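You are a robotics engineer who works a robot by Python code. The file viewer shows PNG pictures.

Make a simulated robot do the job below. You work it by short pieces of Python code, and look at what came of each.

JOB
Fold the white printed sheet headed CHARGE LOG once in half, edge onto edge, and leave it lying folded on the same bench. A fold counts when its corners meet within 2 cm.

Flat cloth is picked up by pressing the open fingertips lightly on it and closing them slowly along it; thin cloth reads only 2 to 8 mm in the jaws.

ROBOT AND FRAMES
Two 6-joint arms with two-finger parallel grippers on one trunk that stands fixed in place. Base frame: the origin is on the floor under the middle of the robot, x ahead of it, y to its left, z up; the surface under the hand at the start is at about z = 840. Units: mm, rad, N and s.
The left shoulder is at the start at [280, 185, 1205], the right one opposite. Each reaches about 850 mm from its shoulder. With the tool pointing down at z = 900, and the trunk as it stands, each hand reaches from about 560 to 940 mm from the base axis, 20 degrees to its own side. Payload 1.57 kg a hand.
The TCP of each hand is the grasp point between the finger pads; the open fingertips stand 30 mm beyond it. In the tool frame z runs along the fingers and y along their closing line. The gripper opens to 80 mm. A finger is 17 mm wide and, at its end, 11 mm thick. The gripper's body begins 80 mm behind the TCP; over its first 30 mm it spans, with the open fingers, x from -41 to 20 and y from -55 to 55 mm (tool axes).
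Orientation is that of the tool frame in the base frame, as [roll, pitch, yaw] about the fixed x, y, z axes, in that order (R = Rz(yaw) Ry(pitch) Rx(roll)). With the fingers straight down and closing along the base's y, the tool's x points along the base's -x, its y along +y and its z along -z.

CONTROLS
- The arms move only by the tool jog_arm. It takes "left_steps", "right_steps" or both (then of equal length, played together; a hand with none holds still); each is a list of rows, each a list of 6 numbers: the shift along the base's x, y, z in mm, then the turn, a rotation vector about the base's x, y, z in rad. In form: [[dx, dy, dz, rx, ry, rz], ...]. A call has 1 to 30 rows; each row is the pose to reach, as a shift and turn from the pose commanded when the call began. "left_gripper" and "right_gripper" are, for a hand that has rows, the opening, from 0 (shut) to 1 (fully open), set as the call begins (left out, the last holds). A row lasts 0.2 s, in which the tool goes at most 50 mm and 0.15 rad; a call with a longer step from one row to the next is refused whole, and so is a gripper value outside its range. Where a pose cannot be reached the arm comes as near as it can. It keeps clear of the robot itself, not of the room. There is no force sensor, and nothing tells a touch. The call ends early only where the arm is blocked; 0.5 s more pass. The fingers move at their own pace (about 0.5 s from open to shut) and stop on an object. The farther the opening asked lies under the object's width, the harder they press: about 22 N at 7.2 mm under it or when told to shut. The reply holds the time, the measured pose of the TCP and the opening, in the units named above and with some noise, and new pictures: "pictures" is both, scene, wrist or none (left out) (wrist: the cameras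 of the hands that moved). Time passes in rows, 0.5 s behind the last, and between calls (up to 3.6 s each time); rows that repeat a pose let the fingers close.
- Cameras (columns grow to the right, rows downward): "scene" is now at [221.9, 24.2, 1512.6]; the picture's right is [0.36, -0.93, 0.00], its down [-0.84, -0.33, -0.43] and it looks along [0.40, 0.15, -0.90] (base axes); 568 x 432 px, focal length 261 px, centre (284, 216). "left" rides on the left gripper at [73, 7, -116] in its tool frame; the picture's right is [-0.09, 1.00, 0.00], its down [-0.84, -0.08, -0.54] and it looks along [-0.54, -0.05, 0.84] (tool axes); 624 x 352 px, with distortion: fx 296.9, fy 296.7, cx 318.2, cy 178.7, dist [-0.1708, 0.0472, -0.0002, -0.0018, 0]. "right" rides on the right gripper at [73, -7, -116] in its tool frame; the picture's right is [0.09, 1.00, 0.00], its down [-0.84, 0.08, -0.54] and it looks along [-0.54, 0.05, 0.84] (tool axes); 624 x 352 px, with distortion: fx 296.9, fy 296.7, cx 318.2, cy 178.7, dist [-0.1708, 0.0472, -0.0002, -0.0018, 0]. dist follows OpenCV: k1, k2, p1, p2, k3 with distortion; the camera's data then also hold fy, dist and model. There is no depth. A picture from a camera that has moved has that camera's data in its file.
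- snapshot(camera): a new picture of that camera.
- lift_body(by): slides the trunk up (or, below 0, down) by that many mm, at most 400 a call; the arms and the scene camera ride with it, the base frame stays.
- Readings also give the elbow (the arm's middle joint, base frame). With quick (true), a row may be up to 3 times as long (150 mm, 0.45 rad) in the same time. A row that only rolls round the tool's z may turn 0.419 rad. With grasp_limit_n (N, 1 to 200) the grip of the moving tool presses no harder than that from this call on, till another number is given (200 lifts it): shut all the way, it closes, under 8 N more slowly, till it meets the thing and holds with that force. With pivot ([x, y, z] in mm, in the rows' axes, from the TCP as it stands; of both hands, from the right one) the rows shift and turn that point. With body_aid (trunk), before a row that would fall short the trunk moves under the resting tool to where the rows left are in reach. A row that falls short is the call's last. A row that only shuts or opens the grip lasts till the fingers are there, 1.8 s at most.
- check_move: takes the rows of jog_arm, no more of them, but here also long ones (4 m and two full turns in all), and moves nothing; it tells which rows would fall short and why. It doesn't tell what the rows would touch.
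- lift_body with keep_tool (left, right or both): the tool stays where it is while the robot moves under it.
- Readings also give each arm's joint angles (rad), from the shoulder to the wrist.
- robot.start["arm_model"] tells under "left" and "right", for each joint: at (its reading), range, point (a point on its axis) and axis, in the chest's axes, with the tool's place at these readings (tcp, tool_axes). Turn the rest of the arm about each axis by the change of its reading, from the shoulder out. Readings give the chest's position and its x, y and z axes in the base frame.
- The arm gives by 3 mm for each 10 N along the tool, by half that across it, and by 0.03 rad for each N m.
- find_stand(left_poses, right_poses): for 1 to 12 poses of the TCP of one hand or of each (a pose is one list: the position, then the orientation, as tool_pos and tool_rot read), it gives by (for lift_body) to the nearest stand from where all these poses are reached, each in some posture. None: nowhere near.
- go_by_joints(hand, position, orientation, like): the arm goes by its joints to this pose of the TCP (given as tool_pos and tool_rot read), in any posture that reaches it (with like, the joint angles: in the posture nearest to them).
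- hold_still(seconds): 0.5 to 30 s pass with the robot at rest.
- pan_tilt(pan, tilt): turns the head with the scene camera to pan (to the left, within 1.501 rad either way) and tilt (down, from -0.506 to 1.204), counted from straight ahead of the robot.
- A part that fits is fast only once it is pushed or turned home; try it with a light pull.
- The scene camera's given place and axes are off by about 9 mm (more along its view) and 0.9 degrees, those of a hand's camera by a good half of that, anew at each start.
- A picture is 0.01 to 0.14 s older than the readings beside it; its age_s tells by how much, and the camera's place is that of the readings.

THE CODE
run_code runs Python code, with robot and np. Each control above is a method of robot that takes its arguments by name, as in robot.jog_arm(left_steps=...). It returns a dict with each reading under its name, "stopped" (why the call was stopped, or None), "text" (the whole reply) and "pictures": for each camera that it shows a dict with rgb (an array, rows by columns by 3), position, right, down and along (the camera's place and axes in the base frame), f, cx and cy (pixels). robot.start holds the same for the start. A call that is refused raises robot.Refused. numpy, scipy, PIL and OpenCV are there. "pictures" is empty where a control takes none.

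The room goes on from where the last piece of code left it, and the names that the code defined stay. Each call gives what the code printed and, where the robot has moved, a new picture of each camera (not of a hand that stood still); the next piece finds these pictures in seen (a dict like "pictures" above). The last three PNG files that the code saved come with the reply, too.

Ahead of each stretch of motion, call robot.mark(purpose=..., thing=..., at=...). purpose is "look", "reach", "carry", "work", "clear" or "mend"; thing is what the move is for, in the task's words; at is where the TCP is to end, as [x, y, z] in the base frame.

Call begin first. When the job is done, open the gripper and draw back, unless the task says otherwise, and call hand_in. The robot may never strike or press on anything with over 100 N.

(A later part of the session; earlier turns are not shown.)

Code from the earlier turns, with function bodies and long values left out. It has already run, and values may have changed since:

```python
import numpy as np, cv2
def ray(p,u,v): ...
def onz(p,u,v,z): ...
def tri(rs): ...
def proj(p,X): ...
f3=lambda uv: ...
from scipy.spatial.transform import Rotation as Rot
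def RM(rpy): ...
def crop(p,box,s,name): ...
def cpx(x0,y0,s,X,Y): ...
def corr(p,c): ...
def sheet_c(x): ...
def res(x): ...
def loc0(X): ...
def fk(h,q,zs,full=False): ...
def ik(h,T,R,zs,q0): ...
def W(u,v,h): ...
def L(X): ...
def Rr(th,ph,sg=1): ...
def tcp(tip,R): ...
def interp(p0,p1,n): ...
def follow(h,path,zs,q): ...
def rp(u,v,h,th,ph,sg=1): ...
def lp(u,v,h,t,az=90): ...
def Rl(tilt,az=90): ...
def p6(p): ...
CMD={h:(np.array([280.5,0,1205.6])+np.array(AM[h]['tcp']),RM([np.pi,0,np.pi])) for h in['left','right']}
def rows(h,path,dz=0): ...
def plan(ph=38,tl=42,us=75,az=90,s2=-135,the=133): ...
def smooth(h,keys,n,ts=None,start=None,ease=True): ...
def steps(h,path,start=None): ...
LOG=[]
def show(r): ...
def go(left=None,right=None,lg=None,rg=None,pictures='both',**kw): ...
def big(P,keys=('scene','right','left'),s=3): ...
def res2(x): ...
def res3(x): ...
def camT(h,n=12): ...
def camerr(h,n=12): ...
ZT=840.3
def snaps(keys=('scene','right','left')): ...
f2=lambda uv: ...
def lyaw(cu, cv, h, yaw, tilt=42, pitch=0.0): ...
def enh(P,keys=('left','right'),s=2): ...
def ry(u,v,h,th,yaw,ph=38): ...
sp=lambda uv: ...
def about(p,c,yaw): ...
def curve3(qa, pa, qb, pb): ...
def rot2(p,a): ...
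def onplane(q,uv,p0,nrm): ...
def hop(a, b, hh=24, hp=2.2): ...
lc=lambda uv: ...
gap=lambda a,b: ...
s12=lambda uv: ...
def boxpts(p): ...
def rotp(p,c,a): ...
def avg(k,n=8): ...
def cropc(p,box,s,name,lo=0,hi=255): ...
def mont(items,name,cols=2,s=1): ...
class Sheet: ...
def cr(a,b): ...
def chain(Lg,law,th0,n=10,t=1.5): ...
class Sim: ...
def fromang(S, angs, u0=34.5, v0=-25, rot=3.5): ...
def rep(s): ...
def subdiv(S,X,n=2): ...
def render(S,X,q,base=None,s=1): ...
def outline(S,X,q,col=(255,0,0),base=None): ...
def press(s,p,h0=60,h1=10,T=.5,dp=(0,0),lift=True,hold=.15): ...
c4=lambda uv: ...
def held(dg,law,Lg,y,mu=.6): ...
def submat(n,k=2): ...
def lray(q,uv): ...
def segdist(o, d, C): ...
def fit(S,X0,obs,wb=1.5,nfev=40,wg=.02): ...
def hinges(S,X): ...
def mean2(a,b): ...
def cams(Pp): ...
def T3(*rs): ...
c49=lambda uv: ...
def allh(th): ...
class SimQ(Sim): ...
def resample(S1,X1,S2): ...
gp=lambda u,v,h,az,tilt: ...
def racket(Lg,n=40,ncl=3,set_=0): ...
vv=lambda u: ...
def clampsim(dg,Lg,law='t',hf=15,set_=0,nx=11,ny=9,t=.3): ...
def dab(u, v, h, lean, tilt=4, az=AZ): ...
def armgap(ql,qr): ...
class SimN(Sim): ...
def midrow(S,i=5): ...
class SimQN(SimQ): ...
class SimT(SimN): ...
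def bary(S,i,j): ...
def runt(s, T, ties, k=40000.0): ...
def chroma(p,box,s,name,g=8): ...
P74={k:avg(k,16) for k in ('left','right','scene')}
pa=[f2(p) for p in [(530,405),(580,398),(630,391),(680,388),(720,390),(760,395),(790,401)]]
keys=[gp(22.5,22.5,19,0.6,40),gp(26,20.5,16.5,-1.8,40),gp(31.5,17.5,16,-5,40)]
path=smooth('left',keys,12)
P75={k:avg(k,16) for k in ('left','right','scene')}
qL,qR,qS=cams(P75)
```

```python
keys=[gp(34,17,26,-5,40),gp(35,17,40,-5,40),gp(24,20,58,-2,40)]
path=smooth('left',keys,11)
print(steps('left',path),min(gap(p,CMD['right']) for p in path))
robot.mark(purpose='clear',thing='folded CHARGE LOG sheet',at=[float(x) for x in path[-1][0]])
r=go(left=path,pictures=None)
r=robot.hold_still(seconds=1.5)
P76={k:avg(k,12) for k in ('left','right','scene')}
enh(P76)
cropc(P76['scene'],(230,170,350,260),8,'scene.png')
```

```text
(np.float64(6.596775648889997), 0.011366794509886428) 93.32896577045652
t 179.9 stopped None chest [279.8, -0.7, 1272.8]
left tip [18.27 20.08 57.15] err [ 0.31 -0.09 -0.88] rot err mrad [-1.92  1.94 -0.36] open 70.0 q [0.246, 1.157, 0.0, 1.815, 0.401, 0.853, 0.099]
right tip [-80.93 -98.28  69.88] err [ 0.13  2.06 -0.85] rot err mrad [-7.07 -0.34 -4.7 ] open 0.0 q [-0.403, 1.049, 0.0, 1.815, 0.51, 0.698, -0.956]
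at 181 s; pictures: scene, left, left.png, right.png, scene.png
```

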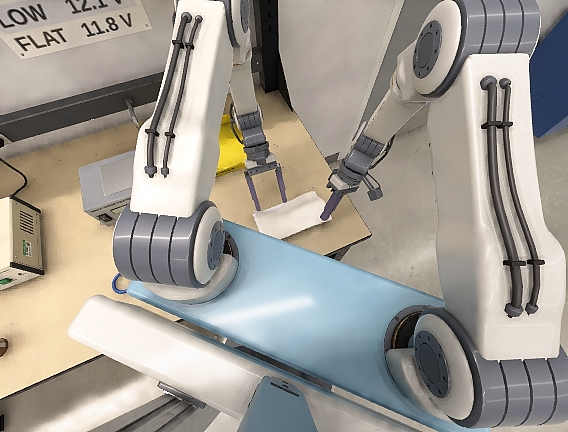

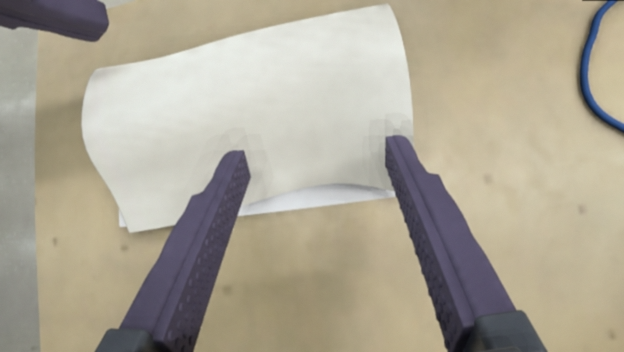

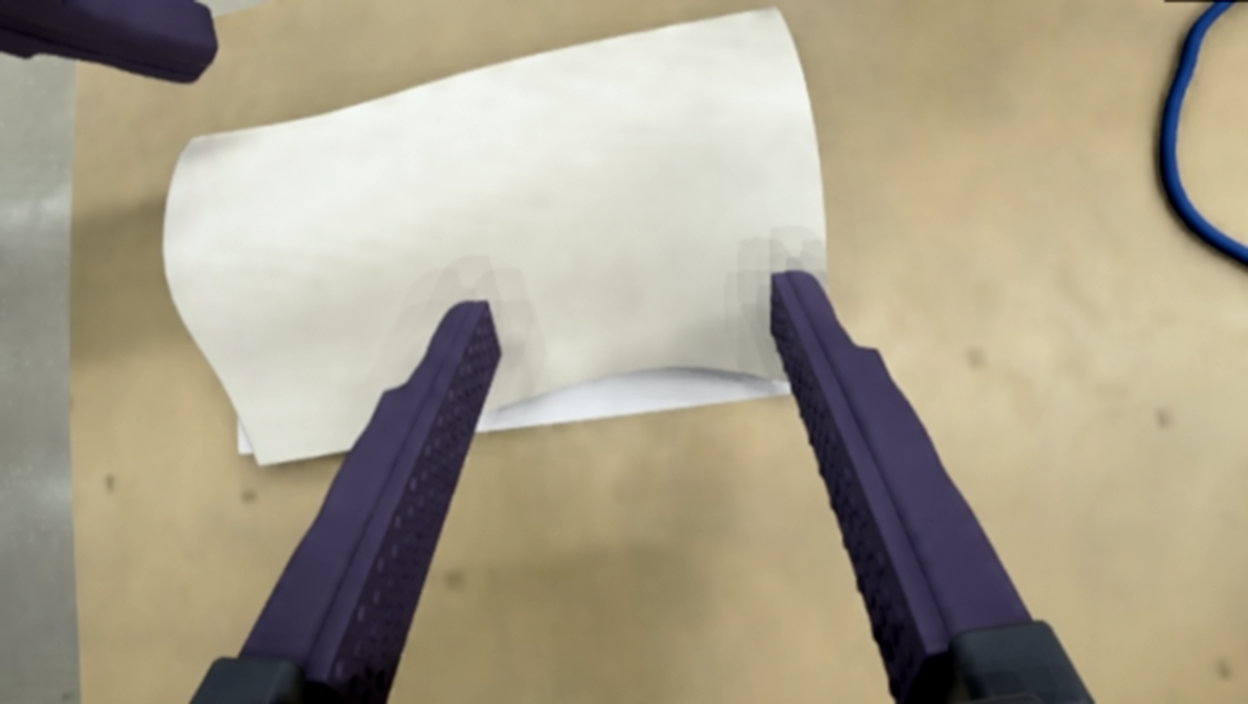

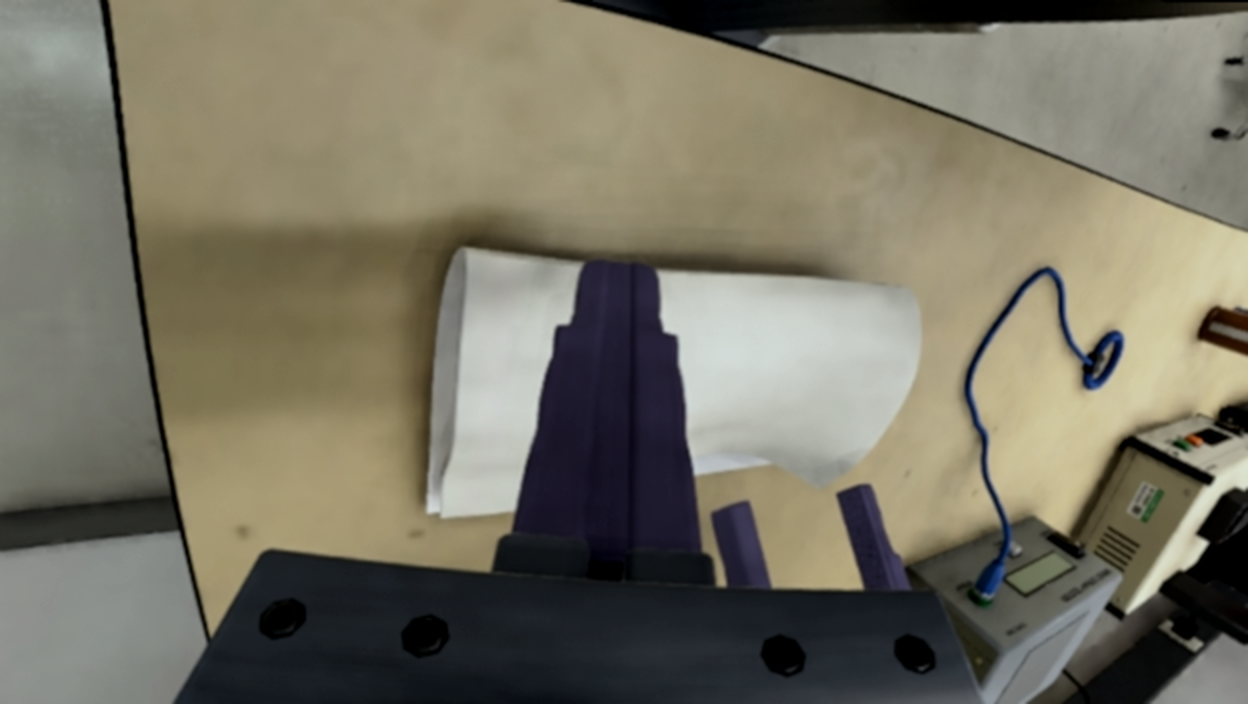

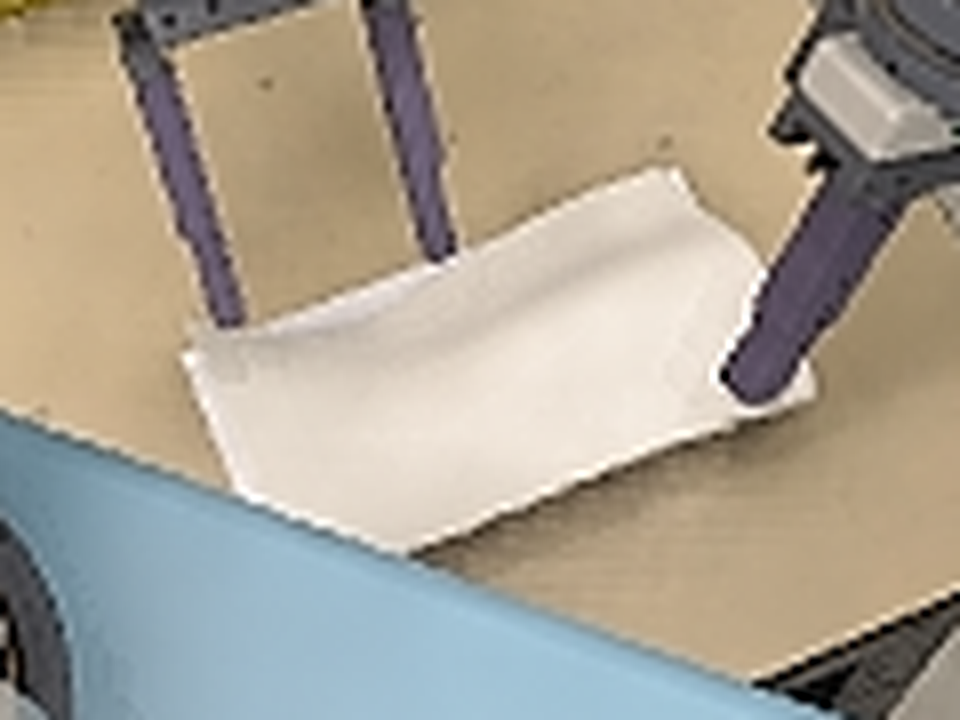

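```python
qL,qR,qS=cams(P76)
print('B',T3((qL,f2((238,453))),(qR,f2((427,513)))))
print('C',T3((qL,f2((259,465))),(qR,f2((442,518)))))
print('D',T3((qR,f2((822,487))),(qS,sp((187,322)))))
def tips(r,h):
    T=np.array(r[h+'_tool_pos']);R=Rot.from_euler('xyz',r[h+'_tool_rot']).as_matrix();o=r[h+'_opening']
    return [np.round(L(T+30*R[:,2]+s*(o/2+5.5)*R[:,1])).astype(int).tolist() for s in(-1,1)],round(o)
for i,r in enumerate(LOG):
    try: print(i,round(r['time'],1),'L',*tips(r,'left'),'R',*tips(r,'right'))
    except Exception as e: print(i,e)
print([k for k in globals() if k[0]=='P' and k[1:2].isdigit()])
```

```text
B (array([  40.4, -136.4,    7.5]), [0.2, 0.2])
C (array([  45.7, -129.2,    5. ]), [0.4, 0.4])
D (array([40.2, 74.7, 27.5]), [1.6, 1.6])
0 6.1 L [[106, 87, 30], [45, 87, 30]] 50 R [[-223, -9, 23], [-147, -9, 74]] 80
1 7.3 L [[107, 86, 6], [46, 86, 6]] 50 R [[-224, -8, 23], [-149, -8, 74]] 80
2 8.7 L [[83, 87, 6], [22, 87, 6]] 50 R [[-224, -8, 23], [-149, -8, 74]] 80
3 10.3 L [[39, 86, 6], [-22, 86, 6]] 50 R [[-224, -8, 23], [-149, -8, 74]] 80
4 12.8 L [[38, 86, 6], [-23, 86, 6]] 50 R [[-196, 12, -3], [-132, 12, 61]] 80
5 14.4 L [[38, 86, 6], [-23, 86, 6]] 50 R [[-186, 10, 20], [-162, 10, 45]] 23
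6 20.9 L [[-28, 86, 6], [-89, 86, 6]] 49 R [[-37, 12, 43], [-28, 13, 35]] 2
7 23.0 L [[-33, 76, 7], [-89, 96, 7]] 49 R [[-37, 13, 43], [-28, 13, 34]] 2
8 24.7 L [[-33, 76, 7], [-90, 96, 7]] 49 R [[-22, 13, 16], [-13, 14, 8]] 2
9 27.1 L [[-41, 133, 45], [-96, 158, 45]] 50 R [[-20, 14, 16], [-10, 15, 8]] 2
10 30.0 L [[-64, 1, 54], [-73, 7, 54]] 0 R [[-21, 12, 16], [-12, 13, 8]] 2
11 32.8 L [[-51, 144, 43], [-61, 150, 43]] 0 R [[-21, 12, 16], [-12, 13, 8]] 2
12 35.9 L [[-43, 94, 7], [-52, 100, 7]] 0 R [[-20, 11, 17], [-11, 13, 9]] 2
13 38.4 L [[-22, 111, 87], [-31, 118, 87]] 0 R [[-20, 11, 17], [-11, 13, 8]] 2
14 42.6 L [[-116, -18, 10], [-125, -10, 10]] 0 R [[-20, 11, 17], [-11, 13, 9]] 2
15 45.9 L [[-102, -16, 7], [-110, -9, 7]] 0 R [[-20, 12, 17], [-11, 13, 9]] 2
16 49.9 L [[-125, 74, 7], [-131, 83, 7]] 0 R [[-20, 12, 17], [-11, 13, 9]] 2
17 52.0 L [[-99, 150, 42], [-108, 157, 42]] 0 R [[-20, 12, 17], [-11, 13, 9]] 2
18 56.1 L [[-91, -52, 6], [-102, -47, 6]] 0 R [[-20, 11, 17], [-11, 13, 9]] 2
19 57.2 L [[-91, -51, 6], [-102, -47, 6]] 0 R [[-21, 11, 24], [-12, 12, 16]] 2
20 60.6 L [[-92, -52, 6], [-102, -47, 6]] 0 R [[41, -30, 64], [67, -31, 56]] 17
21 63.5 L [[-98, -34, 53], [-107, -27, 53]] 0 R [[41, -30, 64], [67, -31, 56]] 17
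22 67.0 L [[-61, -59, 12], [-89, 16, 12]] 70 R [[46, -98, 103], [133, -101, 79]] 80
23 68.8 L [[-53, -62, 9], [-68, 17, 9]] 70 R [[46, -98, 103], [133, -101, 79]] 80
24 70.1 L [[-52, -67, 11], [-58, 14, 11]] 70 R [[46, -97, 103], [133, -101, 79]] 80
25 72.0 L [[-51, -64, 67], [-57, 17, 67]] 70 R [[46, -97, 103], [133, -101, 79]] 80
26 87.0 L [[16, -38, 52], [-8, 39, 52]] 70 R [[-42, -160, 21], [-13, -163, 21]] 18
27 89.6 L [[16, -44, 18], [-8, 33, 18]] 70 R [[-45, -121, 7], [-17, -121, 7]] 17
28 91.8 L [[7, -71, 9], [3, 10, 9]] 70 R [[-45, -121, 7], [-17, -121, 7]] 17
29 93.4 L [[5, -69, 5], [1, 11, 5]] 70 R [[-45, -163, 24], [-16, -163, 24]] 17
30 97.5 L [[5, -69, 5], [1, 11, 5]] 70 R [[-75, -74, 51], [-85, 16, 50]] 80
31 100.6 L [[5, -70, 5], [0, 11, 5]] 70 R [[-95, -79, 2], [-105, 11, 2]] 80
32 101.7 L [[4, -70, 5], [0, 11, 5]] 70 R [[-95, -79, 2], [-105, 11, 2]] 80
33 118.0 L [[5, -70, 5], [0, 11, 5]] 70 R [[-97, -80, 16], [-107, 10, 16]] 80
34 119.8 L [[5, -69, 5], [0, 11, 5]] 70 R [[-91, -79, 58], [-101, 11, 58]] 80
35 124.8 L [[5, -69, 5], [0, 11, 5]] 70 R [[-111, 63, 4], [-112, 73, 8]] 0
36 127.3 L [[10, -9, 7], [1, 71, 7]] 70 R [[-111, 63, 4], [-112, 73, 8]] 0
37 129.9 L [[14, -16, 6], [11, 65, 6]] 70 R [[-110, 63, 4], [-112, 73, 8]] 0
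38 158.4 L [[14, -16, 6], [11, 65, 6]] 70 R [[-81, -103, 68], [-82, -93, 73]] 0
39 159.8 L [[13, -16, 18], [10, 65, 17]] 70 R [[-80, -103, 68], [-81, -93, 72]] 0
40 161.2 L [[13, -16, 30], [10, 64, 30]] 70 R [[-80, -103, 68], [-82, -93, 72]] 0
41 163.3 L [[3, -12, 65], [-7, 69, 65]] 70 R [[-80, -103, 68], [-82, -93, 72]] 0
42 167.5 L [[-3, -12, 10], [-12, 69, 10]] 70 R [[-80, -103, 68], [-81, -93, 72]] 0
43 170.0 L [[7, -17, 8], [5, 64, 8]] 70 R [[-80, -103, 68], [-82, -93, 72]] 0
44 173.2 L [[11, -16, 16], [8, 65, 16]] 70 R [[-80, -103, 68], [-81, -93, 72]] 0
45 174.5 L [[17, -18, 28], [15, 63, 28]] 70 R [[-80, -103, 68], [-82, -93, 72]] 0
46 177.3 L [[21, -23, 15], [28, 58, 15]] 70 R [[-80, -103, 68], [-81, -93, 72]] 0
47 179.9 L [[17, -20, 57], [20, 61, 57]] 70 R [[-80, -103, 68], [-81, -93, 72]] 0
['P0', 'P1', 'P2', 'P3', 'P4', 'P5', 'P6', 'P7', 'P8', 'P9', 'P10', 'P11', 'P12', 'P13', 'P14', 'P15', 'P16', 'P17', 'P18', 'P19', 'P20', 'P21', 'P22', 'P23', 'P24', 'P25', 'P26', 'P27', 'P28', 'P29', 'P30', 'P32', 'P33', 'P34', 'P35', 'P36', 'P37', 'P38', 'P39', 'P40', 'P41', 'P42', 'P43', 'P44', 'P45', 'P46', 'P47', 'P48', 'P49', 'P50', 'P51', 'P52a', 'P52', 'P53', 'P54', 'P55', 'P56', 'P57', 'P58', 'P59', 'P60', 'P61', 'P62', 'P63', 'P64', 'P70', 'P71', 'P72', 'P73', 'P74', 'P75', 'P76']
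at 181 s; pictures: none, as the robot has not moved
```

```python
def items(names,k,box=None):
    out=[]
    for n in names:
        P=globals()[n]
        if isinstance(P,dict) and k in P:
            a=P[k]['rgb']
            if box: a=a[box[1]:box[3],box[0]:box[2]]
            out.append((n,np.ascontiguousarray(a)))
    return out
names=['P%d'%i for i in range(36,65)]
mont(items(names[:15],'left'),'a.png',cols=3)
mont(items(names[15:],'left'),'b.png',cols=3)
mont(items(names,'scene',(225,165,355,265)),'c.png',cols=6,s=2.4)
```

```text
at 181 s; pictures: a.png, b.png, c.png
```

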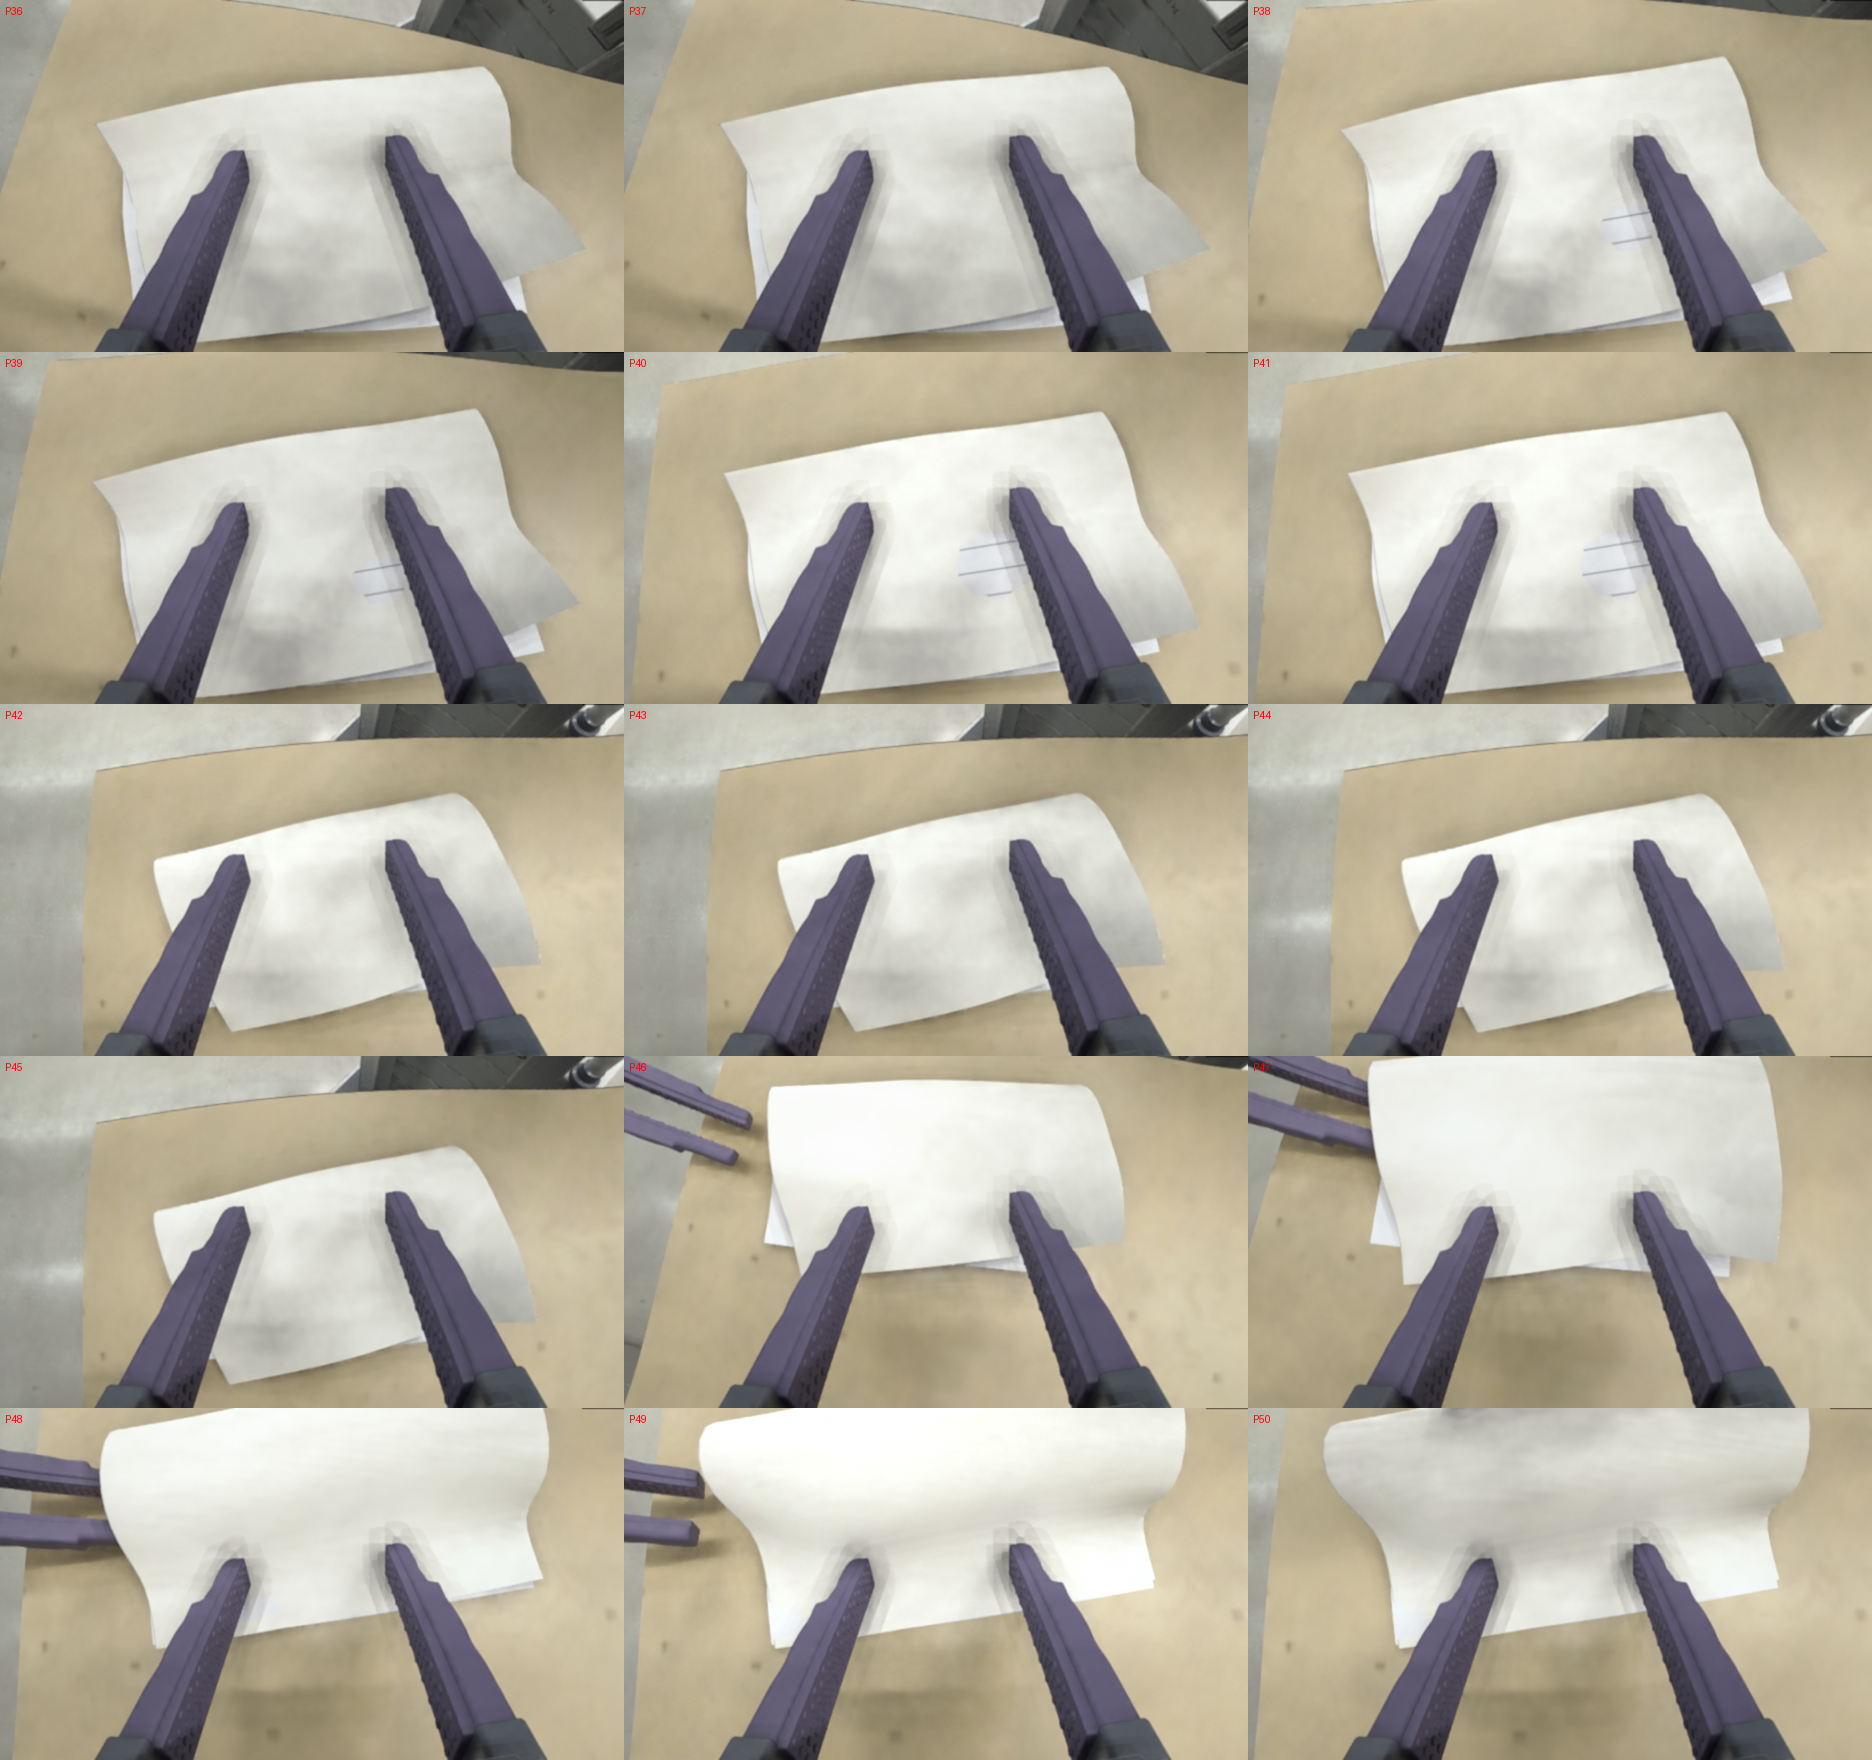

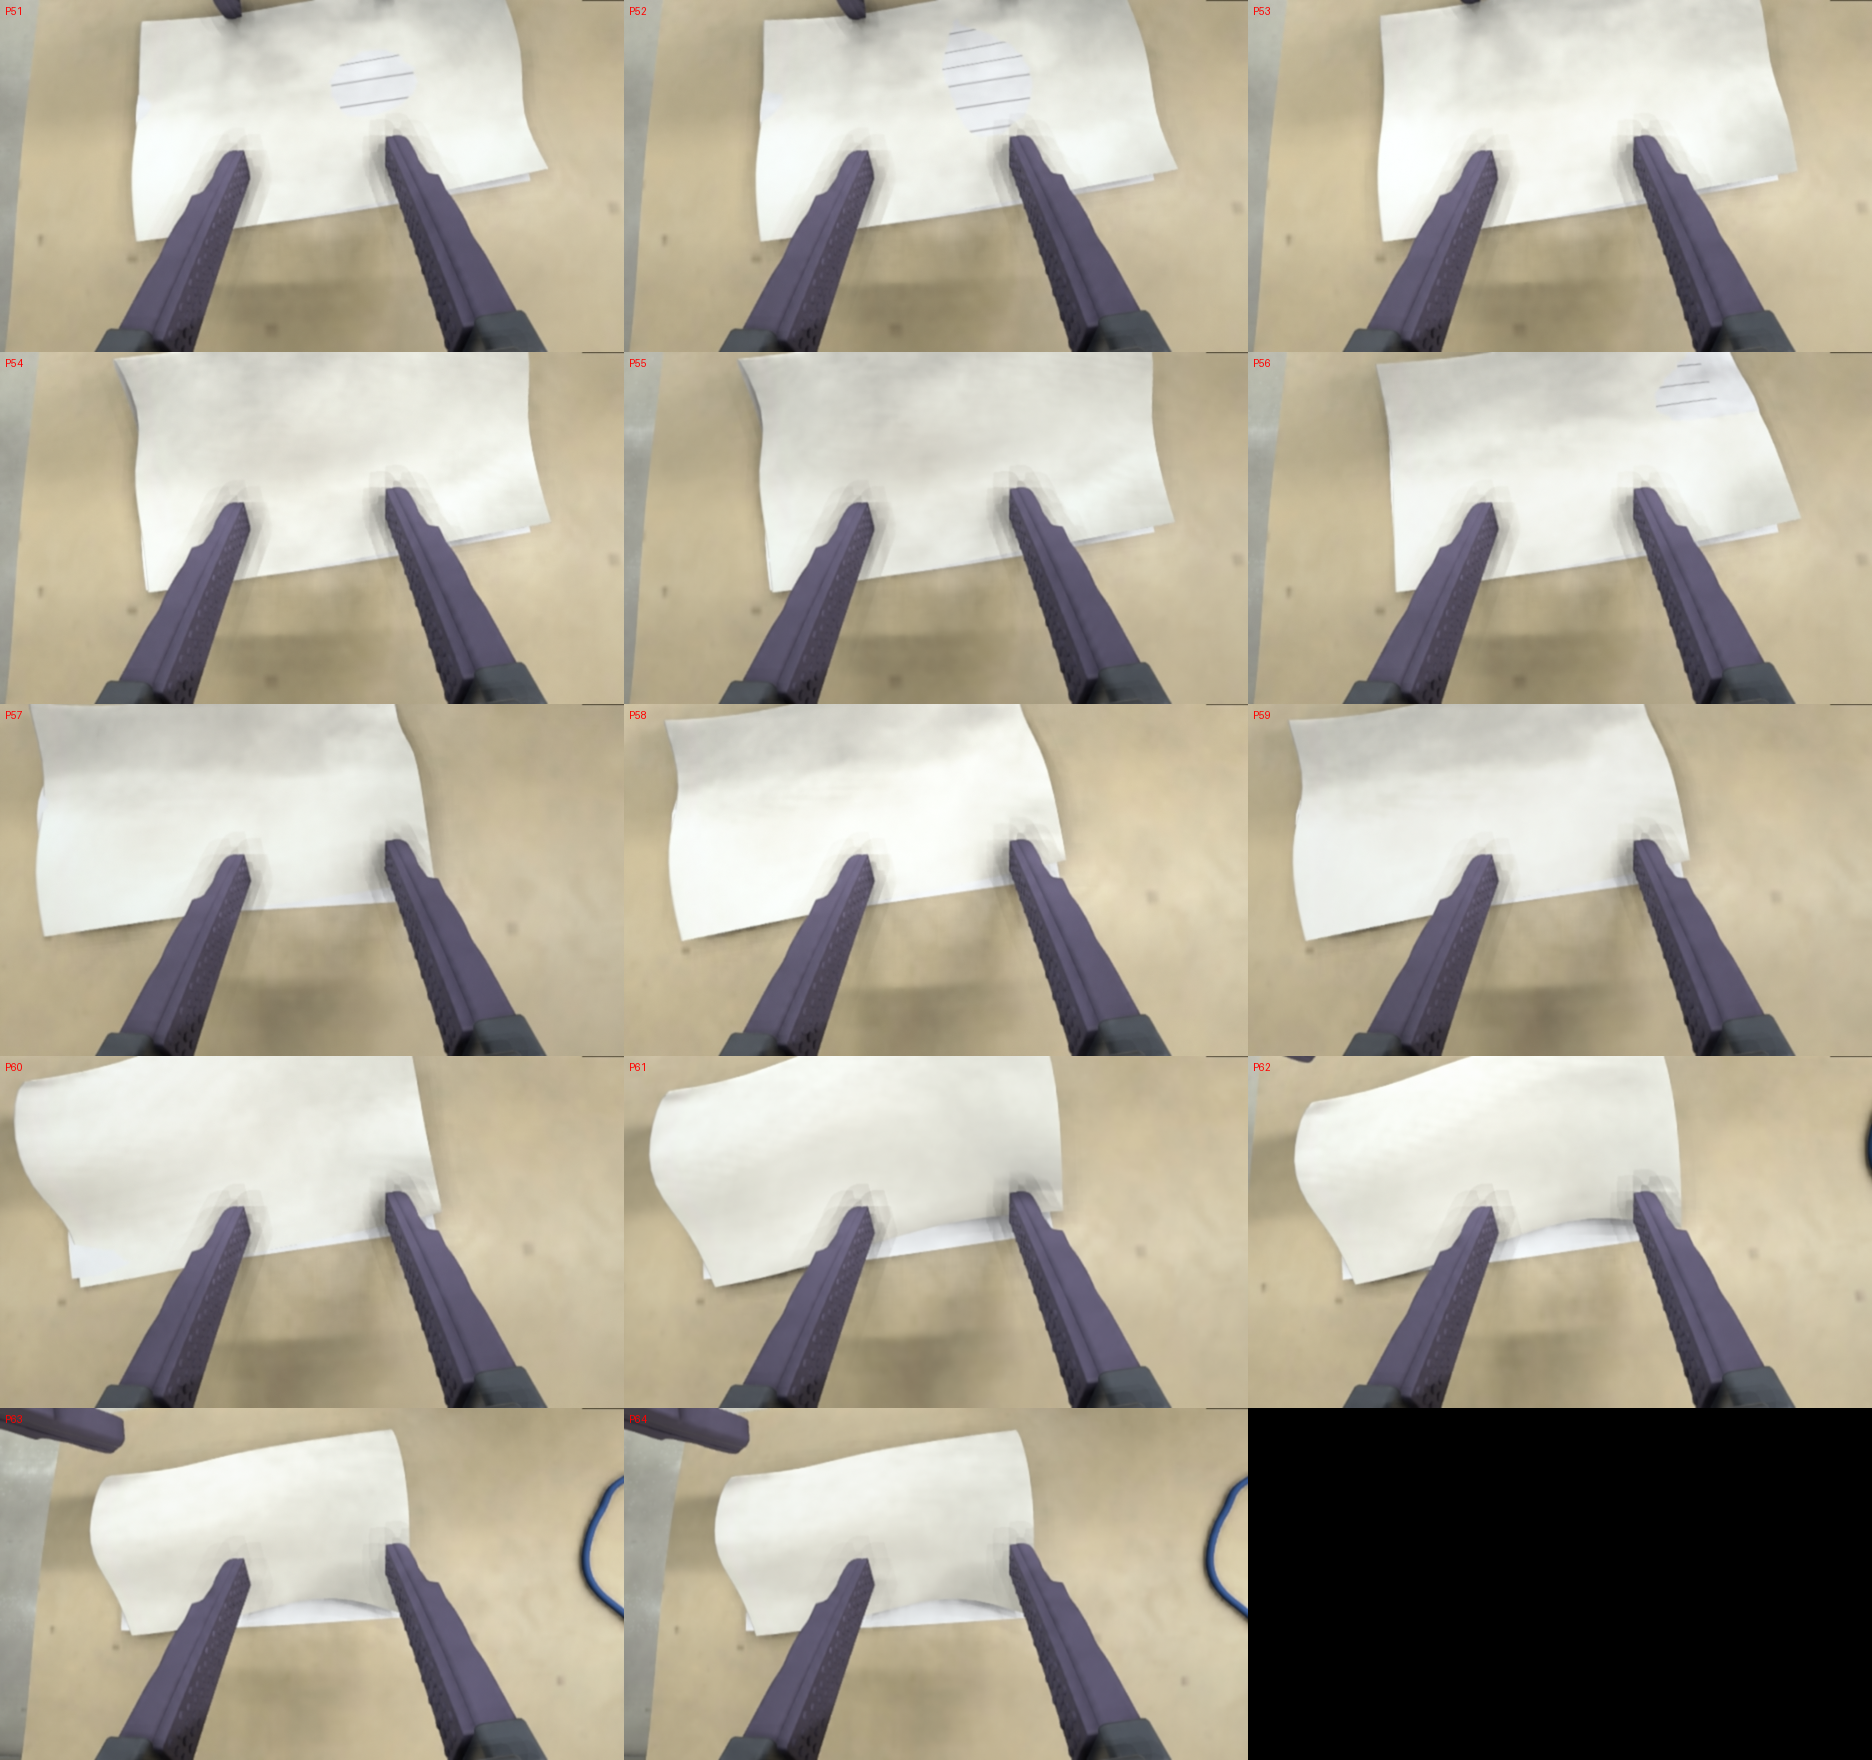

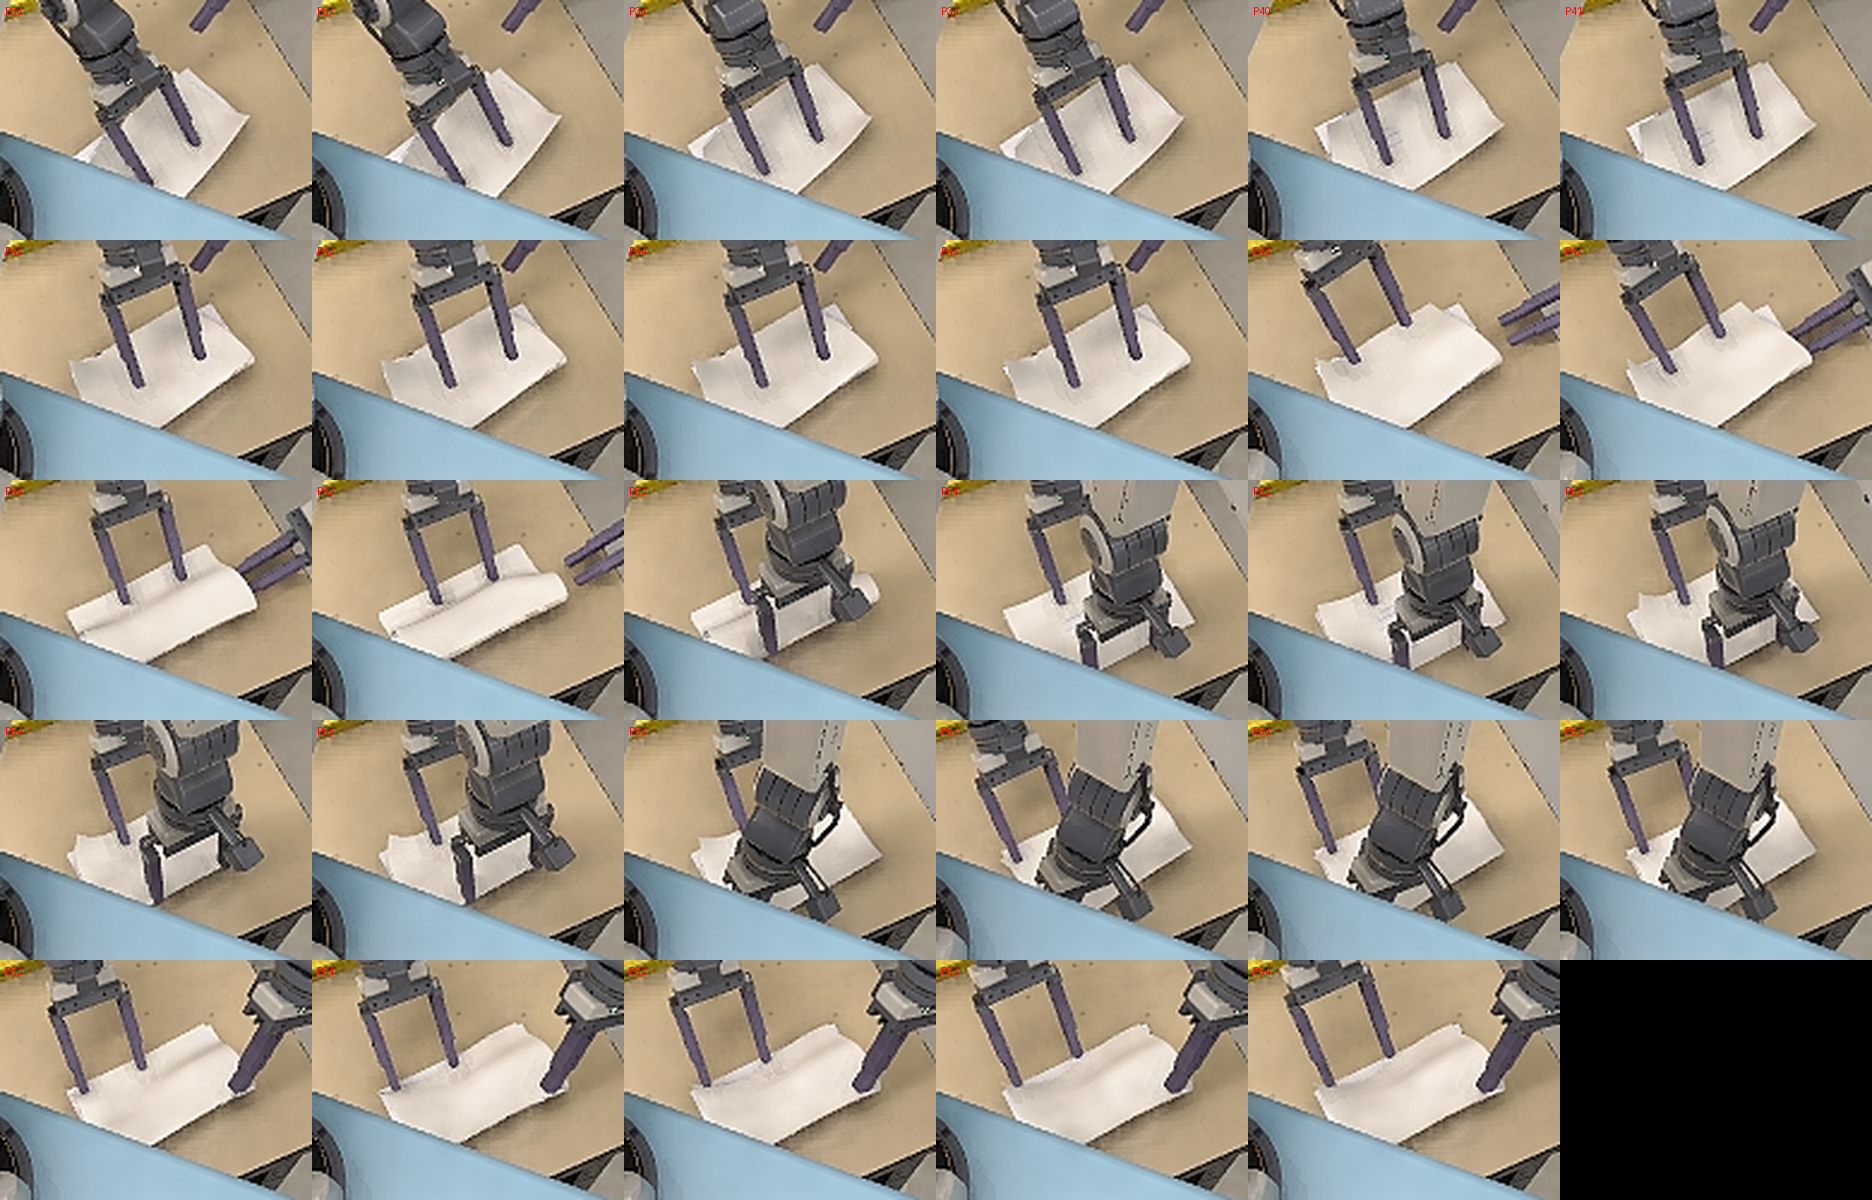

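```python
for n in ['P44','P46','P47','P48','P49']:
    print(n,list(globals()[n].keys()))
mont(items(['P42','P45','P46','P47','P48','P49','P50','P53','P54','P55','P56','P59'],'right'),'a.png',cols=3)
mont(items(['P46','P47'],'left'),'b.png',cols=1,s=2)
mont(items(['P45','P46','P47','P48'],'scene',(230,170,350,260)),'c.png',cols=2,s=8)
```

```text
P44 ['scene', 'left', 'right']
P46 ['scene', 'left', 'right']
P47 ['scene', 'left', 'right']
P48 ['scene', 'left', 'right']
P49 ['scene', 'right', 'left']
at 181 s; pictures: a.png, b.png, c.png
```

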